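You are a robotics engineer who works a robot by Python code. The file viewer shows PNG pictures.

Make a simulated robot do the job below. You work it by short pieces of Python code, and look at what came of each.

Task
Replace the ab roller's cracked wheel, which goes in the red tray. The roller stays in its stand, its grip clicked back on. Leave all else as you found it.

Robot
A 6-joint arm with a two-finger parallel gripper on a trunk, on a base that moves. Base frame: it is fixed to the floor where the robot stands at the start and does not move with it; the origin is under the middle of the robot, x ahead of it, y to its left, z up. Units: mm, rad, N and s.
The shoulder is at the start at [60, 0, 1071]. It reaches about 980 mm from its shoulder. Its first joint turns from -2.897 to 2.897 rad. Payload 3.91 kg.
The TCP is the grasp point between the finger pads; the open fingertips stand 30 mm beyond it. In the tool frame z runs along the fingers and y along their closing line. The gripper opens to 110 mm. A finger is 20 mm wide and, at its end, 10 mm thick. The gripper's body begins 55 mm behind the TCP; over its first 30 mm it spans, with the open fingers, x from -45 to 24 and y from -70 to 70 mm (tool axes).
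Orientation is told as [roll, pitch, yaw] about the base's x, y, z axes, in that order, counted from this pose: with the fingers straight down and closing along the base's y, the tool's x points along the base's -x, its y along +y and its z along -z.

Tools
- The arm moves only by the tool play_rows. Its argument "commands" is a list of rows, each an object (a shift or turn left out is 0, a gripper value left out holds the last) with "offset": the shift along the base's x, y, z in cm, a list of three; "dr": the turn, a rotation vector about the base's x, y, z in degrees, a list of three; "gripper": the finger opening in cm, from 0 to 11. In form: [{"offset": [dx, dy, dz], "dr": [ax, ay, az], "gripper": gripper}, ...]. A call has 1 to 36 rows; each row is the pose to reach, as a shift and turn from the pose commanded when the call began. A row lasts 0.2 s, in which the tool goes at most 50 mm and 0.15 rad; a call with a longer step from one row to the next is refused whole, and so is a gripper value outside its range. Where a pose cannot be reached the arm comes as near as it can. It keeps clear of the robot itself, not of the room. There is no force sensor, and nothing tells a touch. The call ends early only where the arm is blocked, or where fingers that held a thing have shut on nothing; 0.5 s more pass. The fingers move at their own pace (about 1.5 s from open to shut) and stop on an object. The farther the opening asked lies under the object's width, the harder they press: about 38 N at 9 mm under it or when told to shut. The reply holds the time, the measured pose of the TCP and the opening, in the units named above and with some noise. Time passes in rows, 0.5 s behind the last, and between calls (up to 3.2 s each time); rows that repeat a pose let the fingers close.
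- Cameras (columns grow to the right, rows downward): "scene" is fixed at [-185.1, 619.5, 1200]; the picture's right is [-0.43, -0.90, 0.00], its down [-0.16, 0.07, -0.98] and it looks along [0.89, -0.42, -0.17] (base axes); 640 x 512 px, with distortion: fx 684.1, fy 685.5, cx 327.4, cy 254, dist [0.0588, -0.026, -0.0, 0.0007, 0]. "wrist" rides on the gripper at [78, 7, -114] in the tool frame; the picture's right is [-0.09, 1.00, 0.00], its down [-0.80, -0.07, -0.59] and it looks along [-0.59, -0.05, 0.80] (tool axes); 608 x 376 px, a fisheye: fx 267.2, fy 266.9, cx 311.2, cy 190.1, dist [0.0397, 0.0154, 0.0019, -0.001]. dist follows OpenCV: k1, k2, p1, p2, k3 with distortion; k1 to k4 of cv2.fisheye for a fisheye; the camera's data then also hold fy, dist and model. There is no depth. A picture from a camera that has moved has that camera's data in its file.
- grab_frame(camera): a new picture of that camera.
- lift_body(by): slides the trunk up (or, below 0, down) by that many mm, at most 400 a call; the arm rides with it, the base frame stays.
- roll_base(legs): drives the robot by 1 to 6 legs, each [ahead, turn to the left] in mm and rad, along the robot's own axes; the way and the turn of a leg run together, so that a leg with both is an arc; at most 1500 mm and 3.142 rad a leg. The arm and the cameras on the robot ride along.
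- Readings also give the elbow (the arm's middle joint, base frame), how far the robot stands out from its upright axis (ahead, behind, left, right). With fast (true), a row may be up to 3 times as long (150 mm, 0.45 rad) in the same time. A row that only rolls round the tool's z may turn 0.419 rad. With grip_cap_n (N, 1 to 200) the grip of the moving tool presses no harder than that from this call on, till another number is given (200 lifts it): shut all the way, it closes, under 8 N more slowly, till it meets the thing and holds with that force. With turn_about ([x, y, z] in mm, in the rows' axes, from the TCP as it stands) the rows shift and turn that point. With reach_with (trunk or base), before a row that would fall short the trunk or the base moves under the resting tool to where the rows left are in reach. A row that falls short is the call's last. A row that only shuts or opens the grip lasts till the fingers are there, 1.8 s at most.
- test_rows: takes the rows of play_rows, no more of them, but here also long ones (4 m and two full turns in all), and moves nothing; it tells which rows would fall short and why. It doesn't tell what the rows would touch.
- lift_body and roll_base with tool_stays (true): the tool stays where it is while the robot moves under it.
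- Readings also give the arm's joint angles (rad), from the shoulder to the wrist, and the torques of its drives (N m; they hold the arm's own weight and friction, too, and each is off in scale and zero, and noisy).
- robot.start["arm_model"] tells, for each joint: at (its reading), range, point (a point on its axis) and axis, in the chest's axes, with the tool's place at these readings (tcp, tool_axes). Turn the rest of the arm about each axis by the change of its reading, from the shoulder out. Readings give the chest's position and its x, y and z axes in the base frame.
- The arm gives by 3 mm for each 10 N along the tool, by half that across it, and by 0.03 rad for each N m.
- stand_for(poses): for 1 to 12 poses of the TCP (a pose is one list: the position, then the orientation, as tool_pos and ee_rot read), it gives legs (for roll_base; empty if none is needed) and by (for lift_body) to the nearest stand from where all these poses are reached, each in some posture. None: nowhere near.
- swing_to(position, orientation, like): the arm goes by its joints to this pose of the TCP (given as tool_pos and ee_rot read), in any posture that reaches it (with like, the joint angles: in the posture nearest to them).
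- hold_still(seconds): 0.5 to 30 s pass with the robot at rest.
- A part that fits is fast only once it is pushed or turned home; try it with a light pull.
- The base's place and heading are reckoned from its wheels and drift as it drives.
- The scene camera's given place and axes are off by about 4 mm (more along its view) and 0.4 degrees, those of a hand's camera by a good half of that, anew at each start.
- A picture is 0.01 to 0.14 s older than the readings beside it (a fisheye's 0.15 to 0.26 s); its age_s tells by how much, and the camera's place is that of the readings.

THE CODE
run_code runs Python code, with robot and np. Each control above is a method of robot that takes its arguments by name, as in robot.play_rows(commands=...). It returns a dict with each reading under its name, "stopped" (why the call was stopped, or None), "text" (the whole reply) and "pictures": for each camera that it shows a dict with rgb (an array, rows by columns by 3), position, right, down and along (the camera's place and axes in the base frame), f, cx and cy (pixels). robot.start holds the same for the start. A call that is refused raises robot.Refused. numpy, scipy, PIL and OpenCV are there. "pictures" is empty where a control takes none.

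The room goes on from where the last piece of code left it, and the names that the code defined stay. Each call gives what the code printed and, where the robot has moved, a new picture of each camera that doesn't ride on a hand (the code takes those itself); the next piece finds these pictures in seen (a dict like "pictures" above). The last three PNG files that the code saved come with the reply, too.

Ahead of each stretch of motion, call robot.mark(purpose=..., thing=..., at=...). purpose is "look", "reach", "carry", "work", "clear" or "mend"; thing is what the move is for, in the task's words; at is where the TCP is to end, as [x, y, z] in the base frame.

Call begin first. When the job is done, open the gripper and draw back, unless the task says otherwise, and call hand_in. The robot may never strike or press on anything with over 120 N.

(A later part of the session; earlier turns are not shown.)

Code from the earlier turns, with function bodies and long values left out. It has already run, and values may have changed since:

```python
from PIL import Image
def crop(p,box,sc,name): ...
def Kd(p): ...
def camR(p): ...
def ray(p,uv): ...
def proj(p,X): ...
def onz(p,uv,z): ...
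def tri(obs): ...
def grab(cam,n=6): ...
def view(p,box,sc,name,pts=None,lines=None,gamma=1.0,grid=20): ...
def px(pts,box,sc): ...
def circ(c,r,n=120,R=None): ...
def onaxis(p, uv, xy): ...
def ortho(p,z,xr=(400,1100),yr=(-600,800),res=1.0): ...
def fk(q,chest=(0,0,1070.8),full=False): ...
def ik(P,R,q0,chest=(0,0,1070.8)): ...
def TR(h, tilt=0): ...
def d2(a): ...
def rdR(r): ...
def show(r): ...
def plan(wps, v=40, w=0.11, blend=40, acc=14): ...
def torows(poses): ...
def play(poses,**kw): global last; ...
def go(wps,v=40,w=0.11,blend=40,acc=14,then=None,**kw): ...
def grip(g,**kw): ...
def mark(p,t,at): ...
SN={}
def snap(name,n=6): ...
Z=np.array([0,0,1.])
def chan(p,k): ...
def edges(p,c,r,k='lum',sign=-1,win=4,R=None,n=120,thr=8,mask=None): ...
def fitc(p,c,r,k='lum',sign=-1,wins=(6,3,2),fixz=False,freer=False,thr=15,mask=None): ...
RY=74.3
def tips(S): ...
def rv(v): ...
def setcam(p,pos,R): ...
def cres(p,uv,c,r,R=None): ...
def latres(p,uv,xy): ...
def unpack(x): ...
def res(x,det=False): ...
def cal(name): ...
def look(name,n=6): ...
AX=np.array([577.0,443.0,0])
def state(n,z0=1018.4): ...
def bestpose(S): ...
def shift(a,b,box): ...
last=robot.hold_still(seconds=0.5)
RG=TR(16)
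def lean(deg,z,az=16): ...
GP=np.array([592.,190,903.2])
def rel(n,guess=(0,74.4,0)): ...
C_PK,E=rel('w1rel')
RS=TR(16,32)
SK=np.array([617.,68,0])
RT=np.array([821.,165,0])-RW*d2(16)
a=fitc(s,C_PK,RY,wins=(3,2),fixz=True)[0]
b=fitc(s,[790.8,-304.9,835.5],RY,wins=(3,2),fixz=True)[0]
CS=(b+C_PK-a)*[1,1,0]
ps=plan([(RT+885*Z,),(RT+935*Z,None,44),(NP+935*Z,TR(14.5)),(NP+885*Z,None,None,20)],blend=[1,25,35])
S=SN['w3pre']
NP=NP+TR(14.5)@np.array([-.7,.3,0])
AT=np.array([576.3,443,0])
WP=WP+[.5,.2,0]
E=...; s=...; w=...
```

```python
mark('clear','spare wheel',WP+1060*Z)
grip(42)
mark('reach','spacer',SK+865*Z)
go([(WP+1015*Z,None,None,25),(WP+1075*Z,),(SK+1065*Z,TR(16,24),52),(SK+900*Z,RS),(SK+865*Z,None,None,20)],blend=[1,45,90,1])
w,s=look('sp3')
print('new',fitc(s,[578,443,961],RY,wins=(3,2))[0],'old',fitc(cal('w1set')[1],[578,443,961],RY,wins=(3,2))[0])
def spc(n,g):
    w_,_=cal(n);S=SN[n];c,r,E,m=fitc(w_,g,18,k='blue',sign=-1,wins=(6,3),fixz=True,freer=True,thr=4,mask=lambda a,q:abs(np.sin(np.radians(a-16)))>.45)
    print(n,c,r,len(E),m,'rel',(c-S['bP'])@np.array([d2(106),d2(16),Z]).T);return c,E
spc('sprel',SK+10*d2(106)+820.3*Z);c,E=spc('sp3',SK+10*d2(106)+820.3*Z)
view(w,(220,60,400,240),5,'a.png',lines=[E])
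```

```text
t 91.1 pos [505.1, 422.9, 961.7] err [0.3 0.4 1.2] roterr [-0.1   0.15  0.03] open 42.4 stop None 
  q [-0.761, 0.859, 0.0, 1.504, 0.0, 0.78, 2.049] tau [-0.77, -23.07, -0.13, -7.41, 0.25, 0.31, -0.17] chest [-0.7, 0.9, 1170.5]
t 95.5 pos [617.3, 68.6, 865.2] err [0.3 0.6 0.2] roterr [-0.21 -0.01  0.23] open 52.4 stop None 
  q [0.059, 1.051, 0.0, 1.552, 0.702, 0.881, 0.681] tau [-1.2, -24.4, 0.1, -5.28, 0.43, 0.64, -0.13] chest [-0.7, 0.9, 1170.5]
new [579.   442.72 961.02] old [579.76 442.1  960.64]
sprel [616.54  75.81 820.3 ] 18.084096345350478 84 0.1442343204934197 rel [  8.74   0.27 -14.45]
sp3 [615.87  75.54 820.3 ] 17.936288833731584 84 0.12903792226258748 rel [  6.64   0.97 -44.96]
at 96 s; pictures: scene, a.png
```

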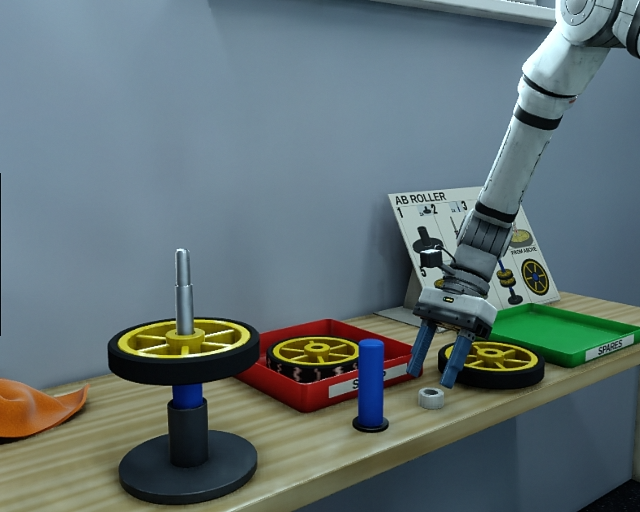

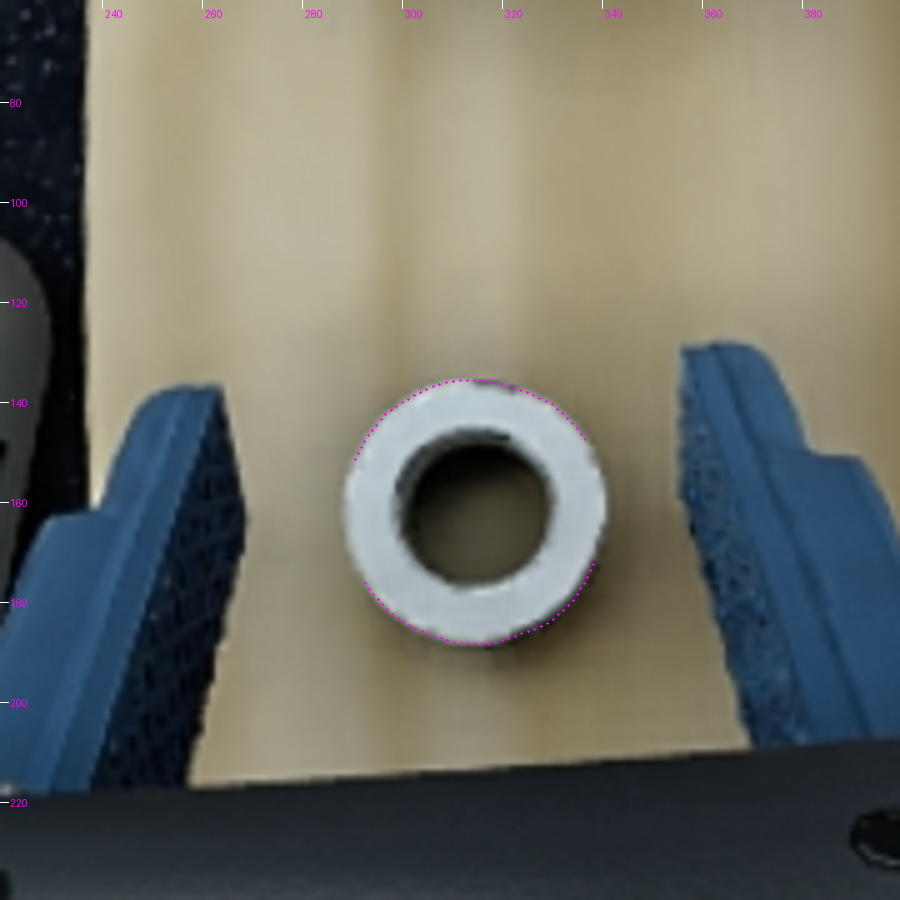

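```python
SK2=SK-2.3*d2(106)+.7*d2(16)
mark('reach','spacer',SK2+834*Z)
go([(SK2+834*Z,)],v=15,then=0)
assert 33<last['opening']<38
w,s=look('sp4');c,E=spc('sp4',SK+8*d2(106)+820.3*Z)
off=(c-SN['sp4']['bP'])*[1,1,0];SP=np.array([575.9,443.0,0])-off
mark('carry','spacer',SP+1107*Z)
go([(SK2+860*Z,None,None,20),(SK2+1120*Z,),(SP+1135*Z,),(SP+1107*Z,None,None,14)],blend=[1,110,25])
w,s=look('sp5');S=SN['sp5'];print(S['bP'],S['bP']+off)
t=fitc(w,[576,443,1065],6.3,k='gray',wins=(4,2),fixz=True,freer=True);print('tip',t[0],t[1],len(t[2]),t[3])
view(w,(260,105,360,205),9,'a.png',lines=[t[2],proj(w,circ(S['bP']+off-14.2*Z,18,60)),proj(w,circ(S['bP']+off-34.2*Z,10.8,60))]);view(s,(130,180,250,400),5,'b.png',gamma=.7)
```

```text
t 97.5 pos [617.6, 66.1, 833.1] err [-0.7  0.1 -0.9] roterr [-0.15  0.21  0.01] open 34.9 stop None 
  q [0.065, 1.115, 0.0, 1.517, 0.716, 0.86, 0.654] tau [-0.88, -24.97, 0.19, -5.13, 0.42, 0.72, -0.23] chest [-0.6, 0.8, 1170.5]
sp4 [615.39  75.71 820.3 ] 17.969094606265998 82 0.13863664106197554 rel [  9.79   0.17 -13.82]
t 102.1 pos [578.8, 436.1, 1107.0] err [0.4 2.6 0. ] roterr [-0.15  0.21  0.01] open 34.9 stop None 
  q [-0.543, 0.756, 0.0, 1.344, 0.656, 0.993, 1.482] tau [-0.84, -23.74, 0.15, -8.59, 0.66, 0.17, -0.16] chest [-0.7, 0.9, 1170.5]
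[ 578.31  434.55 1106.89] [ 575.78  444.   1106.89]
tip [ 575.65  442.9  1065.  ] 6.155217788647723 120 0.1562422993980662
at 102 s; pictures: scene, a.png, b.png
```

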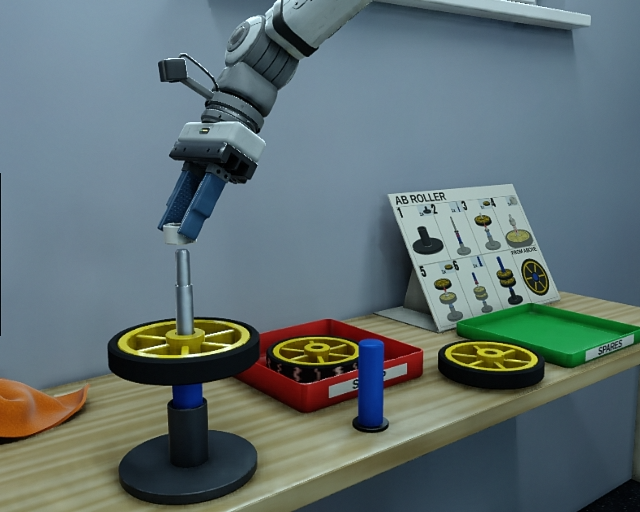

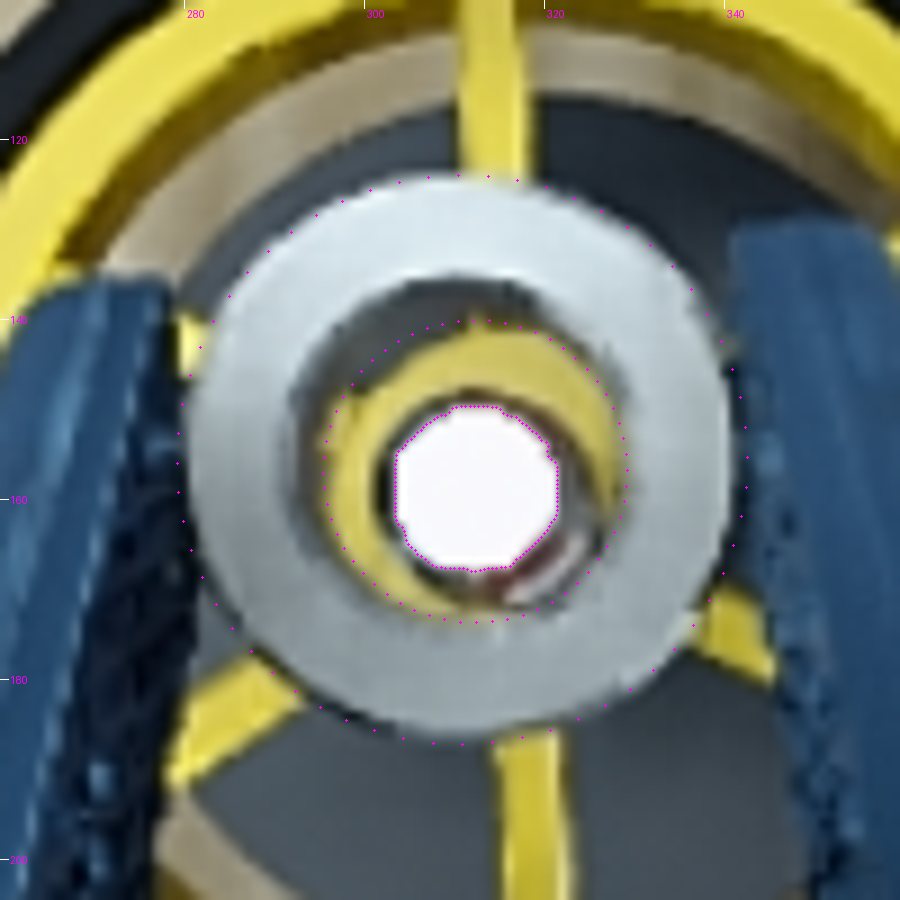

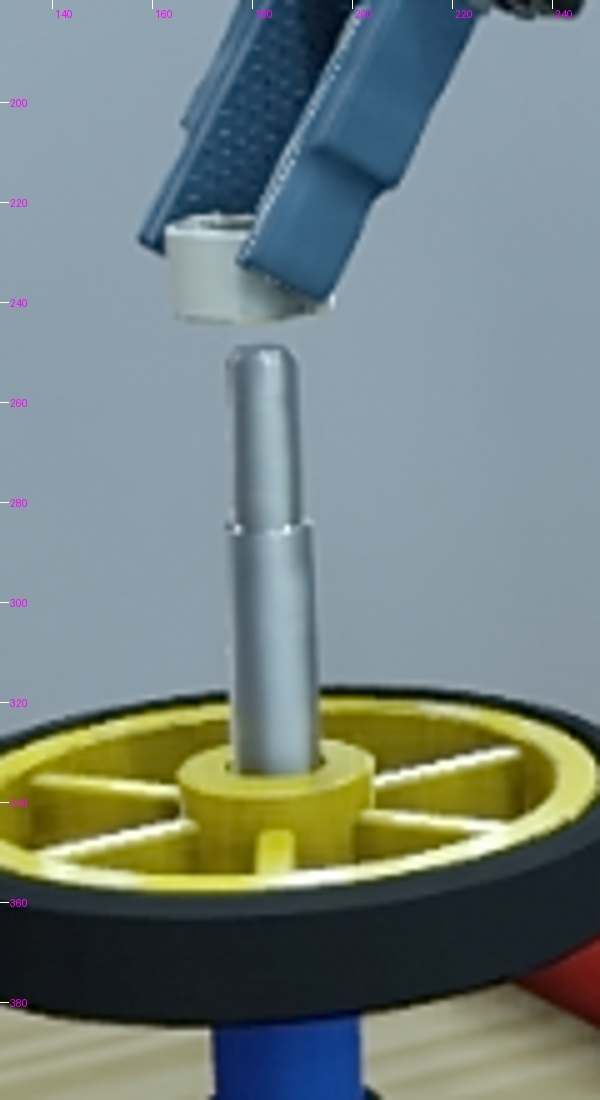

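```python
SP=SP+[0,-.7,0]
mark('carry','spacer',SP+1000*Z)
go([(SP+1100*Z,),(SP+1049*Z,)],v=9,blend=3)
w,s=look('sp6',3);print(SN['sp6']['bP'])
view(w,(260,105,360,205),7,'c.png')
if abs(SN['sp6']['bP'][2]-1049)<2.5:
    go([(SP+1008*Z,None,None,12),(SP+1000*Z,None,None,5)],blend=1)
    w,s=look('sp7');print(SN['sp7']['bP'])
view(w,(220,60,400,240),5,'a.png');view(s,(130,180,250,400),5,'b.png',gamma=.7)
```

```text
t 104.1 pos [577.6, 434.2, 1050.0] err [-0.8  1.4  1. ] roterr [-0.15  0.21  0.01] open 34.9 stop None 
  q [-0.541, 0.827, 0.0, 1.382, 0.705, 0.909, 1.395] tau [-1.19, -25.04, -0.04, -8.09, 0.62, 0.19, -0.15] chest [-0.6, 1.0, 1170.5]
[ 578.36  434.05 1049.46]
t 105.6 pos [579.1, 433.8, 1001.8] err [0.7 1.  1.8] roterr [0.01 0.05 0.06] open 34.9 stop None 
  q [-0.541, 0.899, 0.0, 1.389, 0.749, 0.85, 1.325] tau [0.2, -21.64, 0.06, -5.97, 0.13, 0.11, -0.16] chest [-1.1, 0.7, 1170.6]
[ 579.21  433.49 1002.03]
at 106 s; pictures: scene, c.png, a.png, b.png
```

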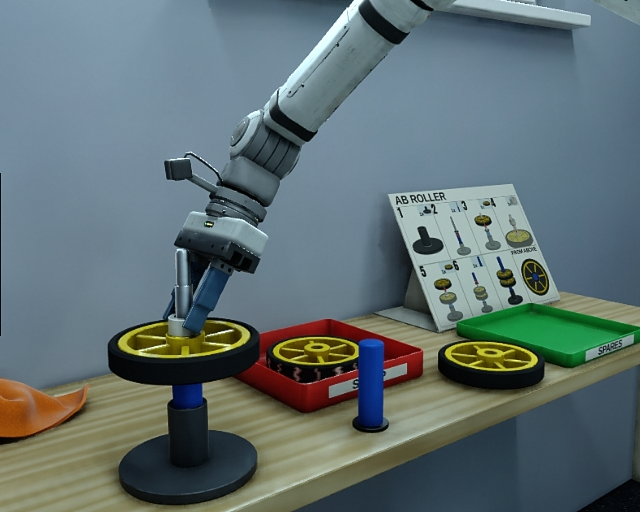

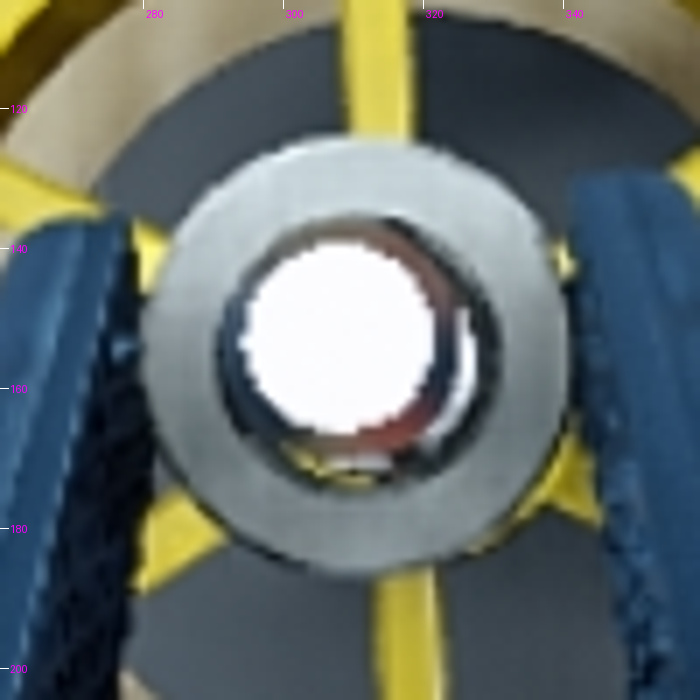

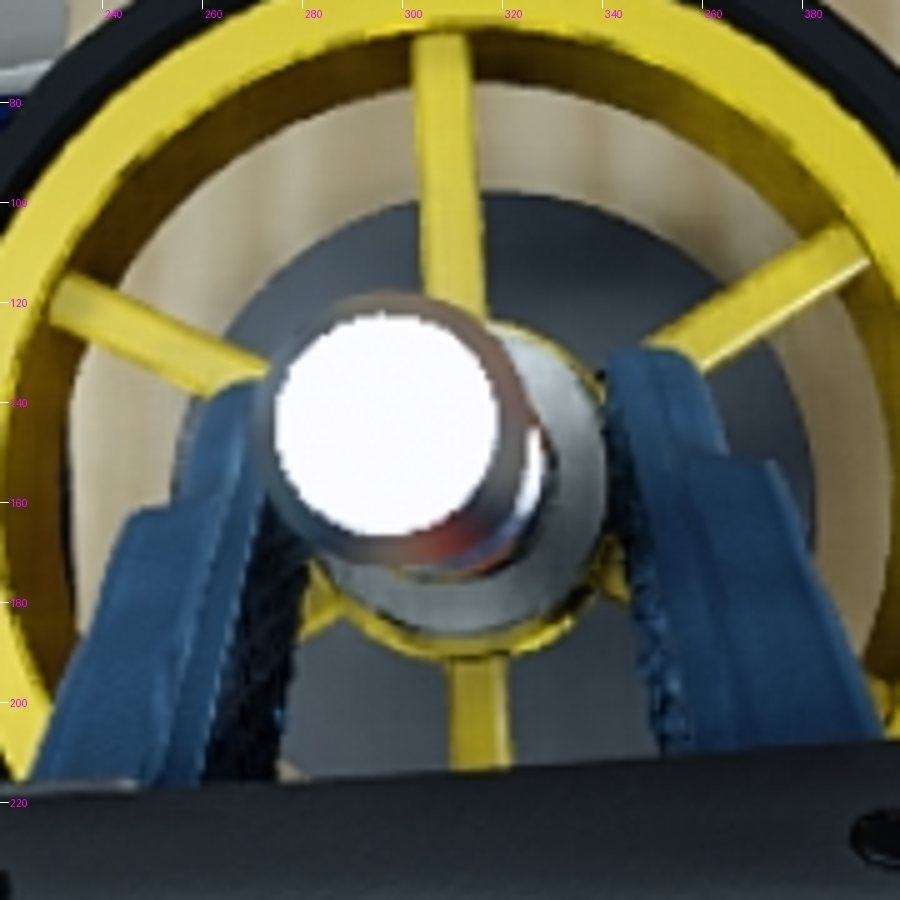

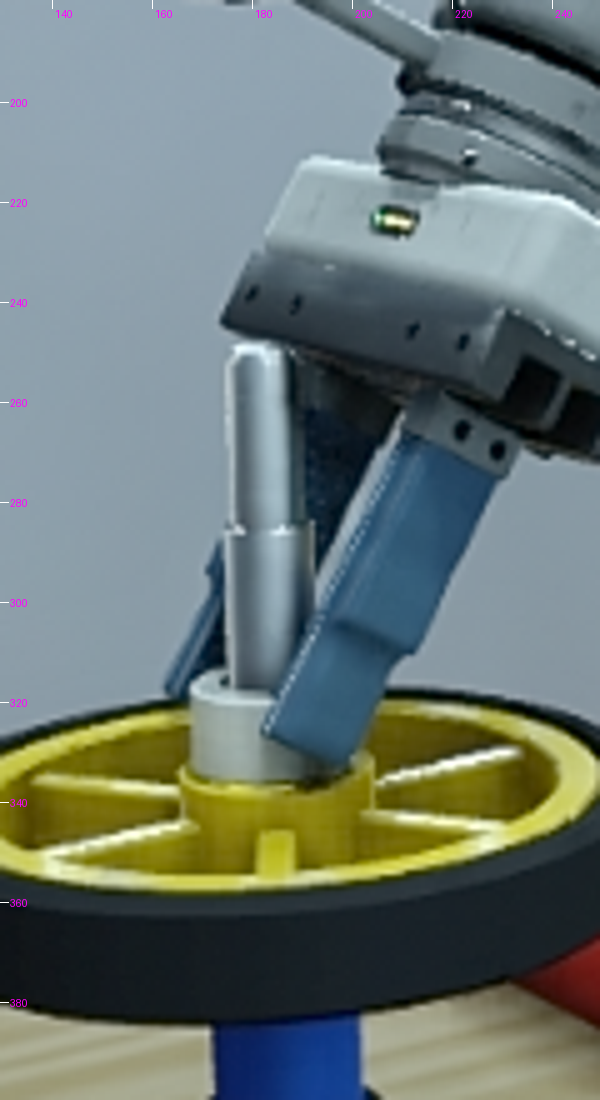

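```python
mark('clear','spacer',SP-60*d2(106)+1060*Z)
grip(52)
PK2=C_PK*[1,1,0]-74.8*d2(16)+.3*d2(106)
mark('reach','upper wheel',PK2+880*Z)
go([(SP-60*d2(106)+1060*Z,),(PK2+[0,20,1030],RG,44),(PK2+880*Z,None,None,30)],blend=[35,100])
w,s=look('w4pre');c,E=rel('w4pre',(0,74.8,49));print(SN['w4pre']['bP'])
ims=[]
for n in('w1set','w4pre'):
    view(SN[n]['s'],(150,235,220,360),7,'t.png',gamma=.8,grid=10);ims.append(np.array(Image.open('t.png')))
Image.fromarray(np.hstack(ims)).save('b.png');view(w,(0,0,608,376),2,'a.png',lines=[E])
```

```text
t 106.4 pos [579.1, 433.4, 1000.0] err [0.7 0.6 0. ] roterr [ 0.15 -0.01  0.17] open 52.1 stop None 
  q [-0.539, 0.901, 0.0, 1.389, 0.754, 0.848, 1.319] tau [-1.11, -25.05, -0.03, -7.77, 0.57, 0.28, -0.14] chest [-0.9, 0.8, 1170.5]
t 111.0 pos [613.9, -106.6, 880.0] err [0.8 0.3 0. ] roterr [-0.16  0.13  0.03] open 44.2 stop None 
  q [0.19, 0.922, 0.0, 1.679, -0.005, 0.543, 1.107] tau [-0.78, -22.68, 0.39, -6.36, 0.04, 0.19, -0.18] chest [-0.7, 0.8, 1170.5]
w4pre wheel [685.64 -85.58 830.32] in tool [ 1.   75.24 49.26] n 81 m 0.11 | tilted fit [685.78 -85.52 829.87] [-0.23 -0.31] 0.10
[ 613.71 -107.02  879.85]
at 111 s; pictures: scene, t.png, b.png, a.png
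```

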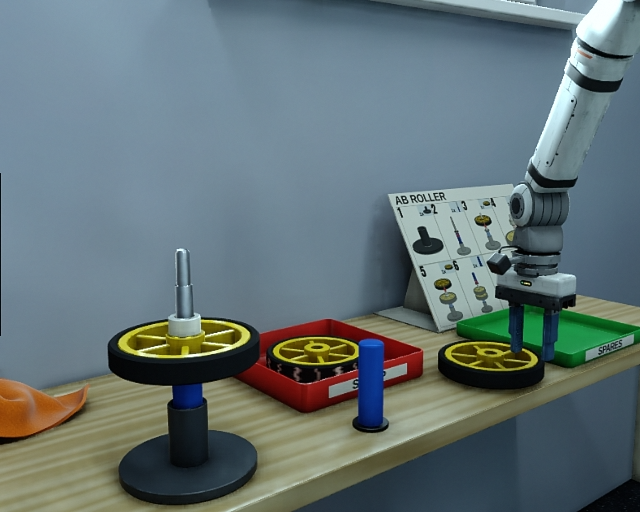

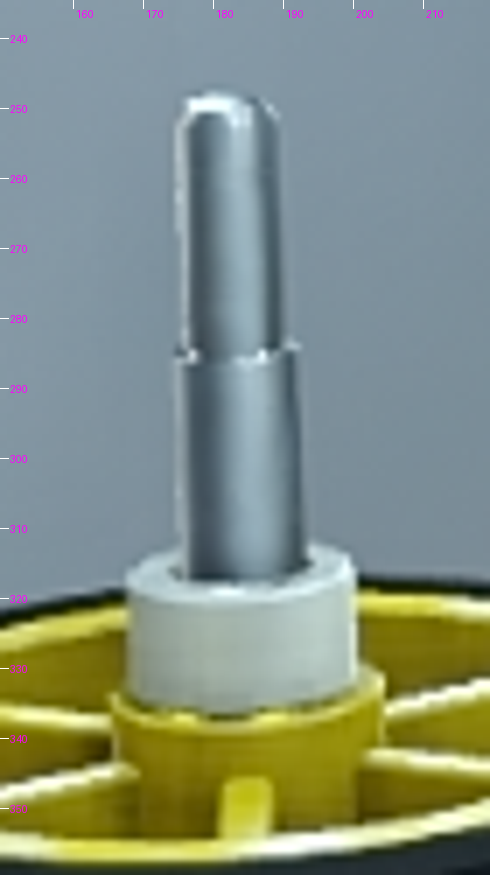

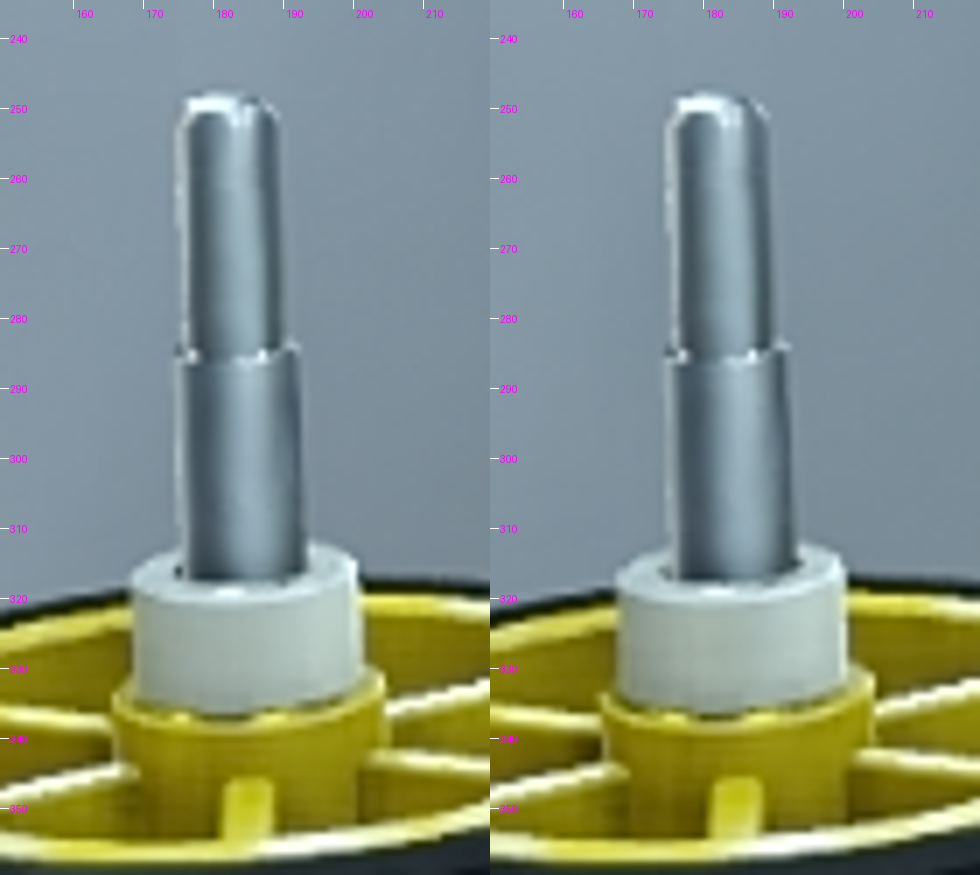

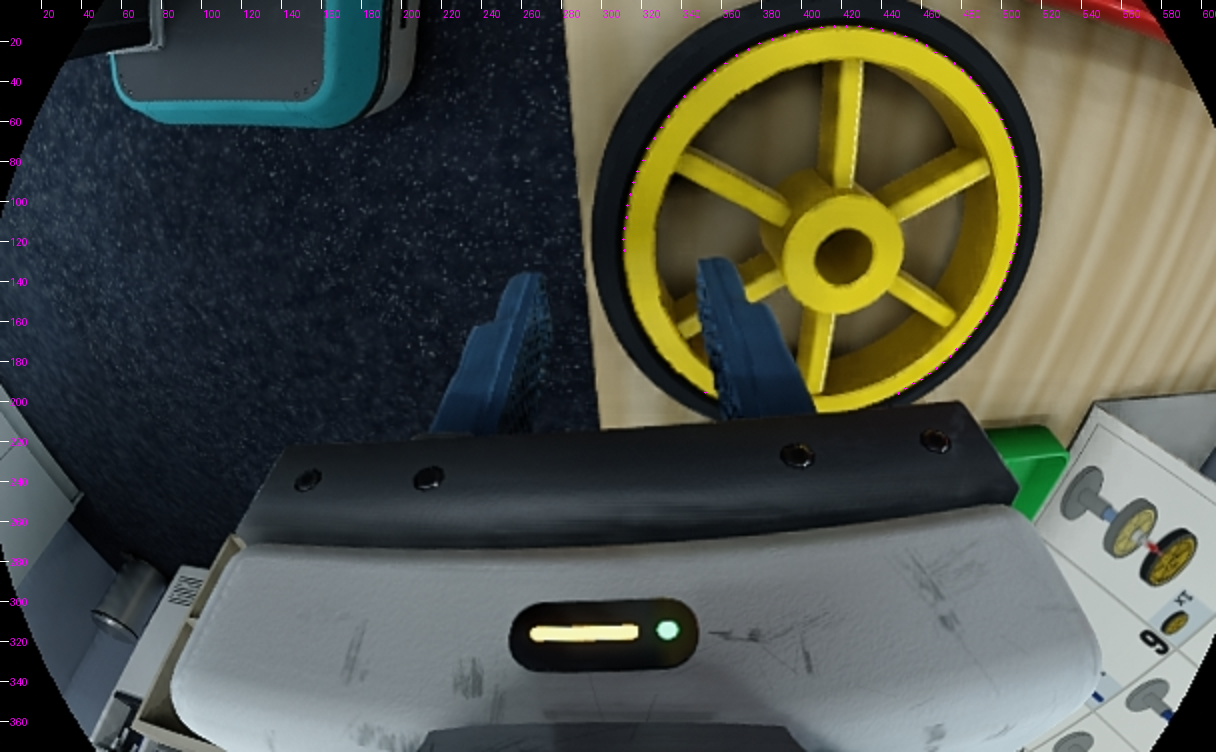

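```python
PK2=PK2+1.0*d2(106)+.3*d2(16)
mark('reach','upper wheel',PK2+832.5*Z)
go([(PK2+832.5*Z,)],v=18,then=0)
w,s=look('w4a');rel('w4a')
assert 19<last['opening']<24
WP=np.array([504.5,422.4,0])
mark('carry','upper wheel',WP+1106*Z)
go([(PK2+870*Z,None,None,20),(PK2+[-10,25,1030],),(WP+[25,-120,1140],),(WP+1140*Z,),(WP+1106*Z,None,None,15)],blend=[15,90,50,25])
w,s=look('w4b');c,E=rel('w4b');print(SN['w4b']['bP'])
view(w,(340,60,500,210),7,'a.png',lines=[proj(w,circ(AT+z*Z,r,40)) for z,r in((1063,8),(1022.5,10),(986.5,18))]);view(s,(130,180,250,400),5,'b.png',gamma=.7)
```

```text
t 113.1 pos [614.6, -106.4, 832.6] err [ 1.5 -0.5  0.1] roterr [-0.13  0.02  0.15] open 21.5 stop None 
  q [0.188, 1.018, 0.0, 1.644, -0.005, 0.48, 1.107] tau [-0.89, -23.71, 0.24, -5.57, 0.17, 0.14, -0.06] chest [-0.7, 0.8, 1170.5]
w4a wheel [685.66 -85.95 831.6 ] in tool [-0.2  74.82  0.83] n 61 m 0.13 | tilted fit [685.83 -85.87 831.5 ] [-0.32 -0.11] 0.09
t 118.3 pos [504.1, 423.4, 1105.8] err [-0.4  1.  -0.2] roterr [-0.05  0.17  0.03] open 21.3 stop None 
  q [-0.761, 0.658, 0.0, 1.436, 0.002, 1.049, 2.051] tau [-1.44, -23.14, 0.02, -9.28, 0.08, -0.05, -0.08] chest [-0.5, 1.0, 1170.5]
w4b wheel [ 576.63  443.08 1105.12] in tool [-0.39 74.8   0.89] n 61 m 0.13 | tilted fit [ 576.83  443.15 1104.86] [-0.23 -0.2 ] 0.08
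[ 504.62  422.84 1106.18]
at 118 s; pictures: scene, a.png, b.png
```

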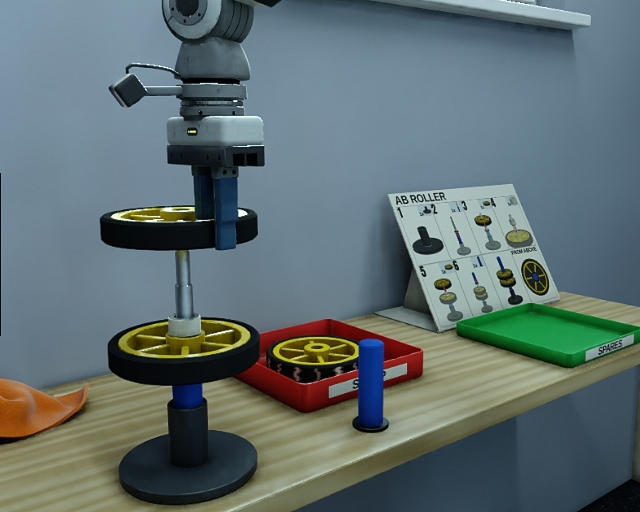

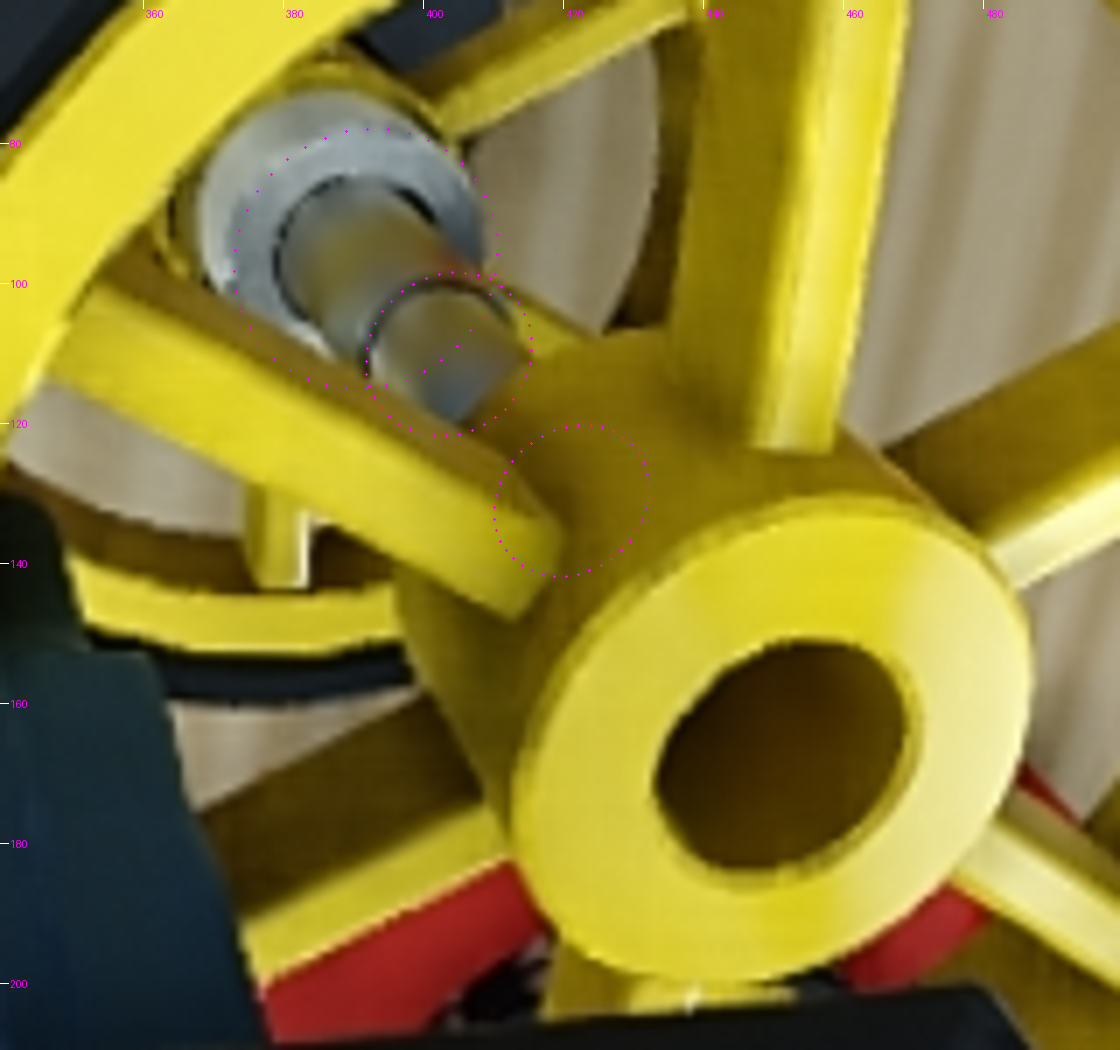

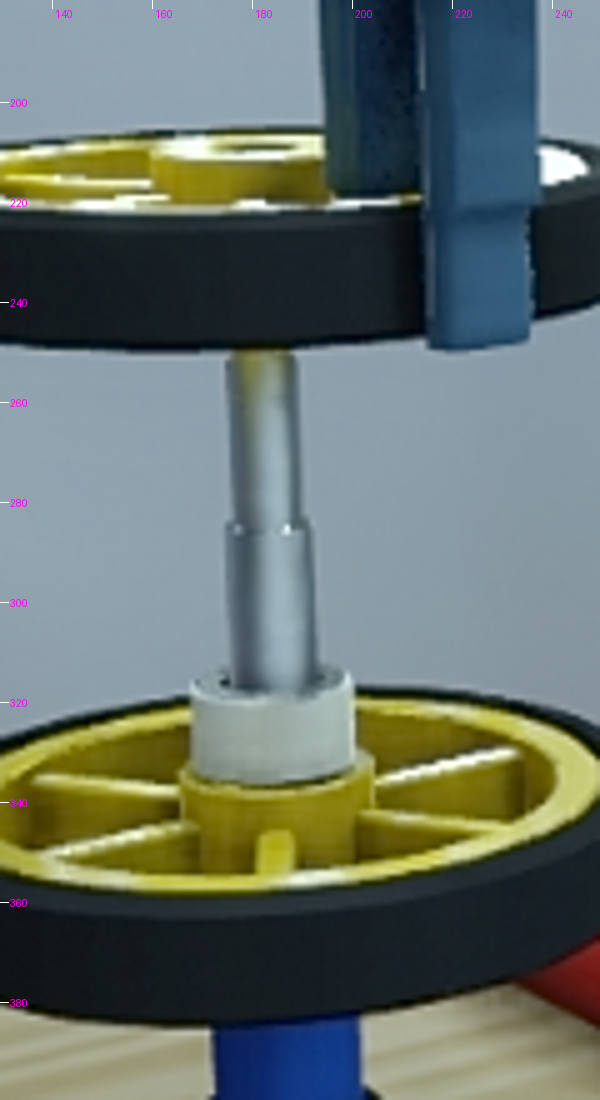

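```python
mark('carry','upper wheel',WP+1017*Z)
go([(WP+1045*Z,)],v=9)
w,s=look('w4c',3);c,E=rel('w4c')
if abs(c[2]-1044.3)<2.5:
    go([(WP+1024*Z,None,None,10),(WP+1017*Z,None,None,5)],blend=1)
    w,s=look('w4d');c,E=rel('w4d')
view(w,(280,0,608,260),3.5,'a.png',lines=[E]);view(s,(80,160,290,512),3,'b.png',gamma=.7)
```

```text
t 120.2 pos [504.9, 422.0, 1044.6] err [ 0.4 -0.4 -0.4] roterr [-0.02  0.06  0.03] open 21.3 stop None 
  q [-0.759, 0.733, 0.0, 1.485, 0.002, 0.925, 2.051] tau [-0.89, -23.52, -0.04, -8.89, 0.01, 0.06, -0.12] chest [-0.6, 1.0, 1170.5]
w4c wheel [ 576.73  442.47 1043.88] in tool [-0.38 74.78  0.82] n 61 m 0.12 | tilted fit [ 576.88  442.53 1043.73] [-0.23 -0.13] 0.08
t 121.7 pos [505.8, 423.1, 1020.5] err [1.3 0.7 3.5] roterr [ 0.09 -0.33  0.03] open 21.3 stop None 
  q [-0.761, 0.764, 0.0, 1.503, -0.003, 0.869, 2.056] tau [-0.89, -21.88, 0.21, -6.97, 0.09, 0.01, -0.1] chest [-0.9, 0.8, 1170.6]
w4d wheel [ 576.18  442.66 1020.56] in tool [-0.36 74.52  0.12] n 61 m 0.17 | tilted fit [ 576.73  442.82 1019.48] [-0.14 -0.64] 0.08
at 122 s; pictures: scene, a.png, b.png
```

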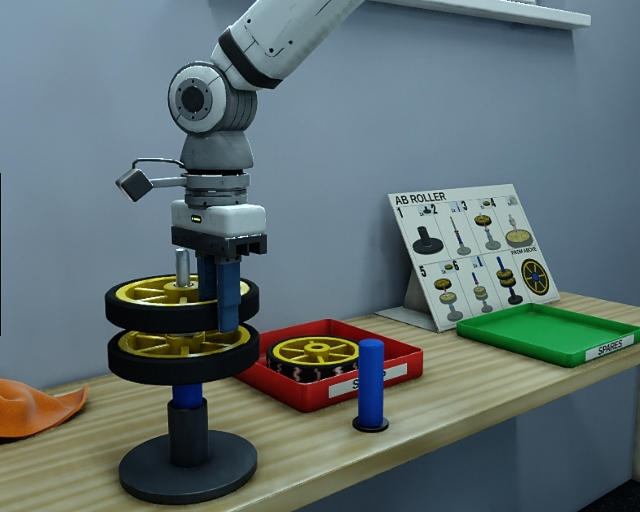

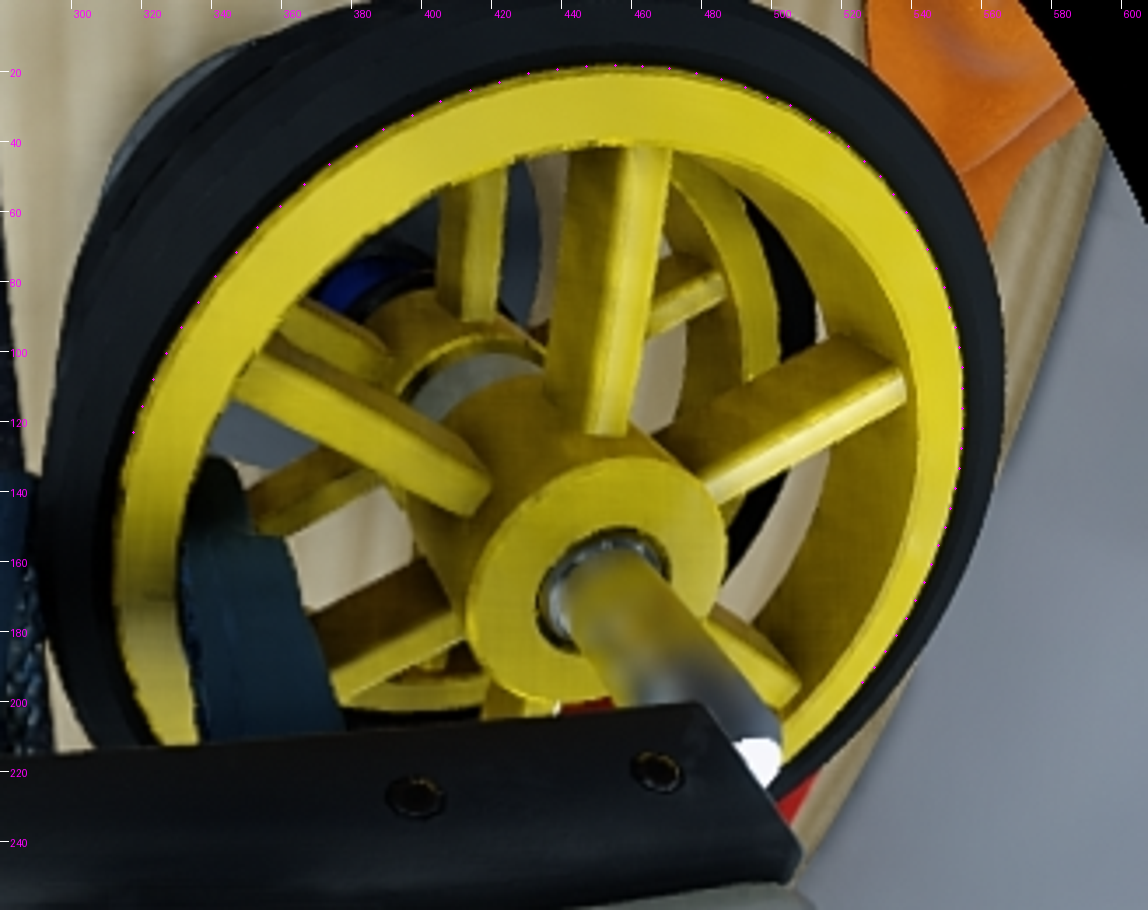

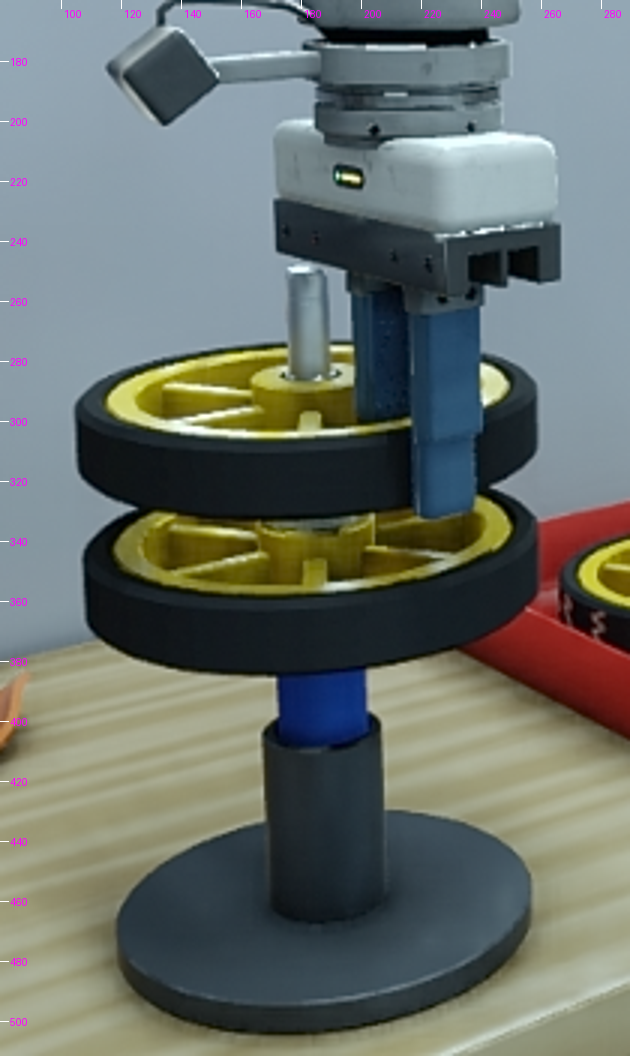

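```python
mark('clear','upper wheel',WP+1085*Z)
grip(42)
GX=GP*[1,1,0]
mark('reach','grip of the ab roller',GX+965*Z)
go([(WP+1058*Z,None,None,25),(WP+1095*Z,),(GX+1085*Z,None,54),(GX+965*Z,None,None,30)],blend=[1,30,70])
w,s=look('g10');print('upper',fitc(s,[578,443,1017.5],RY,wins=(3,2))[0],SN['g10']['bP'])
def flange(n,g,fixz=True):
    w_,_=cal(n);S=SN[n];c,r,E,m=fitc(w_,g,24.7,k='lum',sign=1,wins=(5,2.5),fixz=fixz,thr=8,mask=lambda a,q:np.cos(np.radians(a-106))>-.35)
    print(n,'flange',c,len(E),'%.2f'%m,'in tool',(c-S['bP'])@S['bR']);return c,E
flange('gset',GX+807.3*Z);flange('grel',GX+806.3*Z);flange('j3',AX+1108.7*Z);c,E=flange('g10',GX+806.3*Z)
view(w,(220,20,400,220),5,'a.png',lines=[E,proj(w,circ(c+111*Z,16.8,50))])
```

```text
t 122.7 pos [505.5, 423.0, 1017.7] err [1.  0.6 0.7] roterr [-0.02 -0.13 -0.03] open 42.4 stop None 
  q [-0.761, 0.77, 0.0, 1.497, -0.003, 0.874, 2.054] tau [-0.56, -23.7, 0.06, -7.94, 0.17, 0.27, -0.24] chest [-0.6, 0.9, 1170.5]
t 126.0 pos [592.1, 190.6, 964.5] err [ 0.1  0.6 -0.5] roterr [-0.02 -0.13 -0.03] open 54.5 stop None 
  q [-0.344, 0.761, 0.0, 1.702, -0.002, 0.677, 1.637] tau [-0.81, -22.14, -0.22, -6.08, 0.13, 0.09, -0.17] chest [-0.6, 0.9, 1170.5]
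upper [ 579.15  442.19 1017.43] [591.76 190.24 965.14]
gset flange [591.14 191.67 807.3 ] 74 0.16 in tool [ 1.74  0.06 96.96]
grel flange [591.08 191.93 806.3 ] 74 0.11 in tool [ 2.05  0.07 97.89]
j3 flange [ 576.07  444.84 1108.7 ] 73 0.19 in tool [ 1.76 -0.11 96.96]
g10 flange [590.13 191.8  806.3 ] 74 0.10 in tool [  2.25  -1.32 158.83]
at 126 s; pictures: scene, a.png
```

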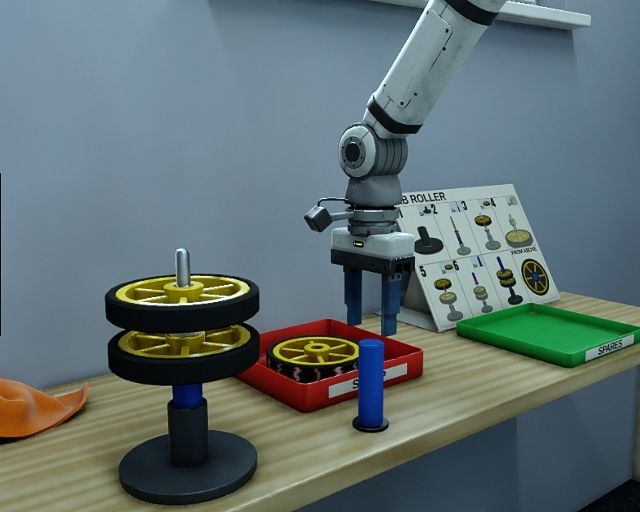

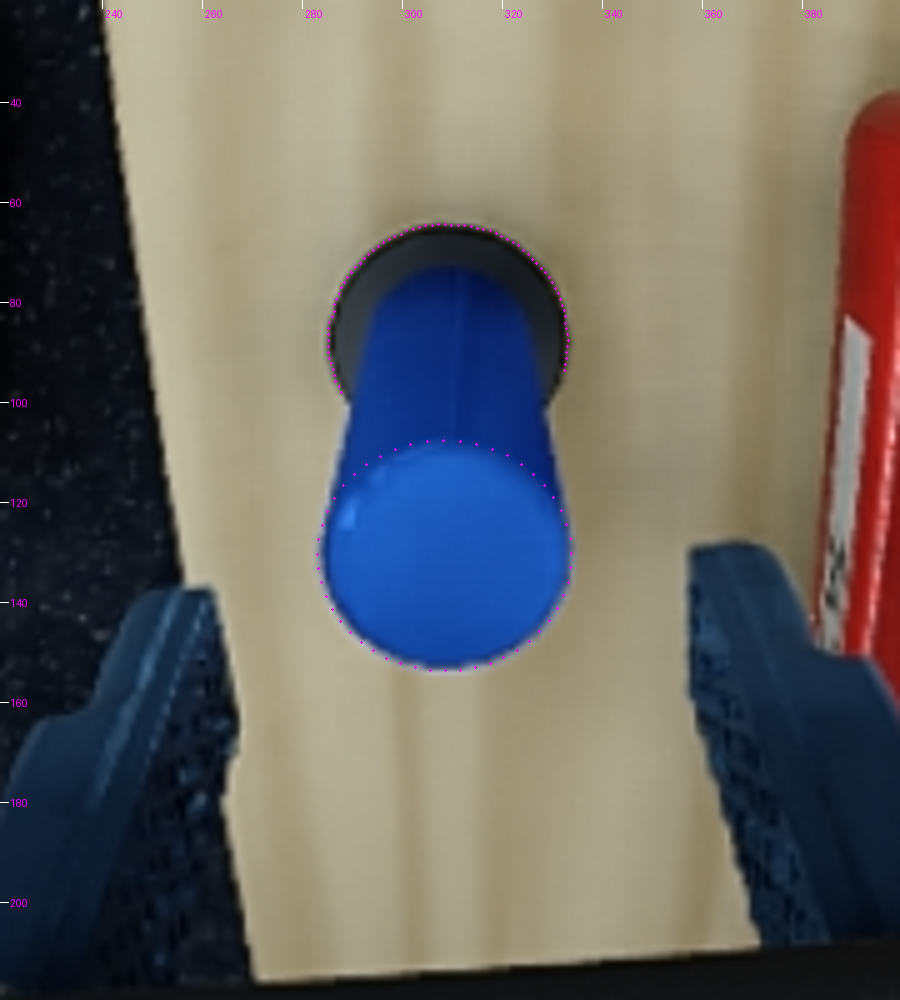

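```python
GX=GX+[-.7,.2,0]
mark('reach','grip of the ab roller',GX+904*Z)
go([(GX+904*Z,)],v=20,then=0)
assert 31<last['opening']<35
w,s=look('g11');flange('g11',GX+806.3*Z);print(SN['g11']['bP'])
AX=np.array([576.5,442.3,0])
mark('carry','grip of the ab roller',AX+1177*Z)
go([(GX+930*Z,None,None,20),(GX+1205*Z,),(AX+1205*Z,),(AX+1177*Z,None,None,14)],blend=[1,100,25])
w,s=look('g12');print(SN['g12']['bP']);flange('g12',AX+1079*Z)
print('wheel',fitc(w,[576,443,1017.5],RY)[0])
view(w,(220,20,400,220),5,'a.png');view(s,(150,205,215,300),11,'b.png',grid=10,gamma=.8)
```

```text
t 128.0 pos [591.1, 190.1, 904.9] err [-0.2 -0.1  0.9] roterr [-0.02 -0.13 -0.03] open 32.8 stop None 
  q [-0.346, 0.873, 0.0, 1.691, -0.003, 0.578, 1.639] tau [-0.69, -22.14, 0.27, -5.97, 0.19, 0.28, -0.2] chest [-0.7, 0.9, 1170.6]
g11 flange [591.19 192.11 806.3 ] 74 0.12 in tool [ 1.52  0.31 98.83]
[591.2  190.65 905.13]
t 132.2 pos [576.3, 442.3, 1177.3] err [-0.2  0.   0.3] roterr [-0.02 -0.13 -0.03] open 32.8 stop None 
  q [-0.71, 0.787, 0.0, 1.005, -0.002, 1.349, 2.002] tau [-0.85, -25.13, -0.14, -9.1, 0.16, 0.1, -0.16] chest [-0.6, 1.0, 1170.5]
[ 575.84  442.42 1177.21]
g12 flange [ 575.68  443.86 1079.  ] 74 0.23 in tool [ 1.55  0.17 98.2 ]
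wheel [ 576.16  442.47 1016.1 ]
at 132 s; pictures: scene, a.png, b.png
```

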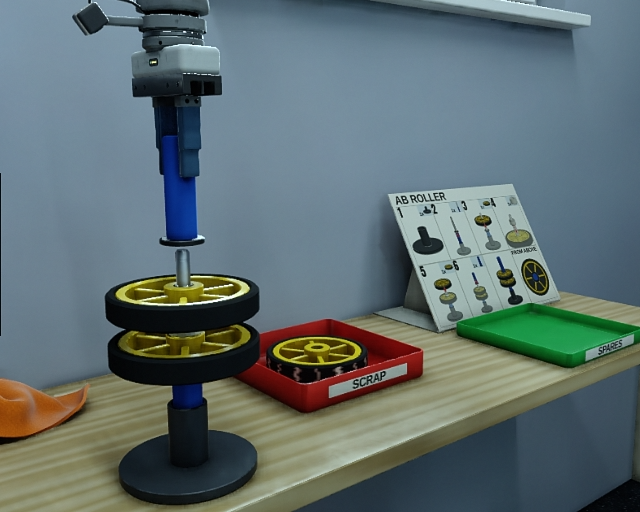

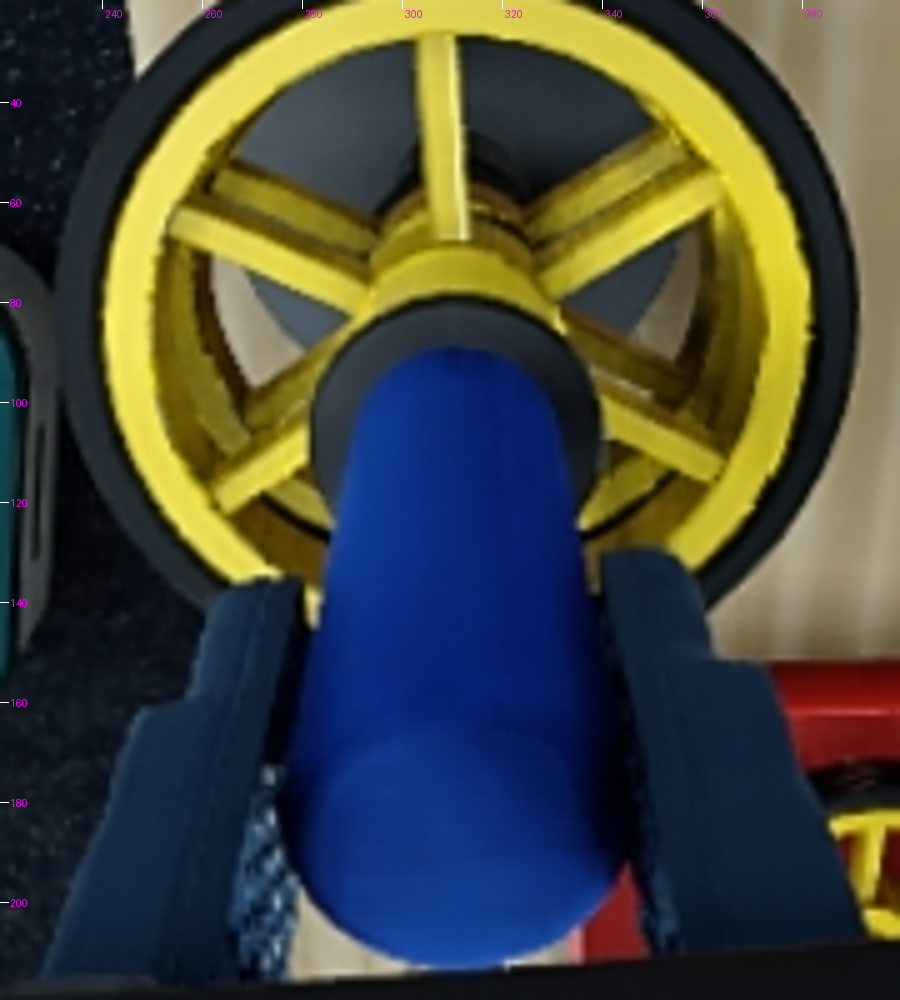

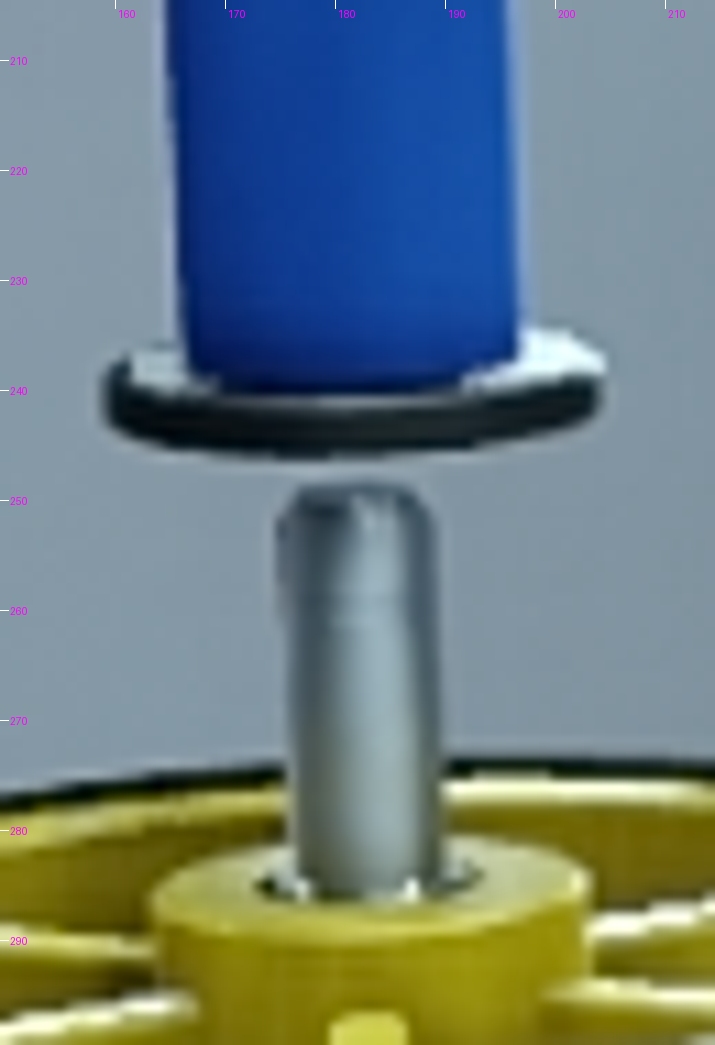

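```python
mark('work','grip of the ab roller',AX+1128*Z)
go([(AX+1155*Z,)],v=7)
if abs(last['tool_pos'][2]-1155)<3:
    go([(AX+1135*Z,None,None,10),(AX+1111*Z,None,None,5)],blend=1)
w,s=state('g13')
ims=[]
for n in('pre','g13'):
    view(SN[n]['s'],(150,170,220,310),7,'t.png',gamma=.8,grid=10);ims.append(np.array(Image.open('t.png')))
Image.fromarray(np.hstack(ims)).save('b.png')
import os;os.remove('t.png')
```

```text
t 133.4 pos [574.7, 442.5, 1156.2] err [-1.8  0.2  1.2] roterr [ 0.03 -0.11 -0.03] open 32.8 stop None 
  q [-0.709, 0.798, 0.0, 1.044, 0.0, 1.3, 2.0] tau [-0.56, -25.25, 0.44, -9.41, 0.05, 0.26, -0.19] chest [-0.8, 1.0, 1170.5]
t 135.1 pos [575.0, 441.3, 1129.2] err [-1.5 -1.  18.2] roterr [ 0.23 -0.17  0.03] open 32.8 stop None 
  q [-0.709, 0.822, 0.0, 1.077, 0.002, 1.243, 2.0] tau [0.05, -4.26, 0.19, 2.71, -0.12, -0.14, -0.17] chest [-3.4, -1.7, 1171.1]
   rim(scene) [ 579.43  441.79 1017.35] rim(wrist) [ 575.43  441.51 1017.79] tcp [ 574.62  441.57 1129.57]
at 135 s; pictures: scene, b.png
```

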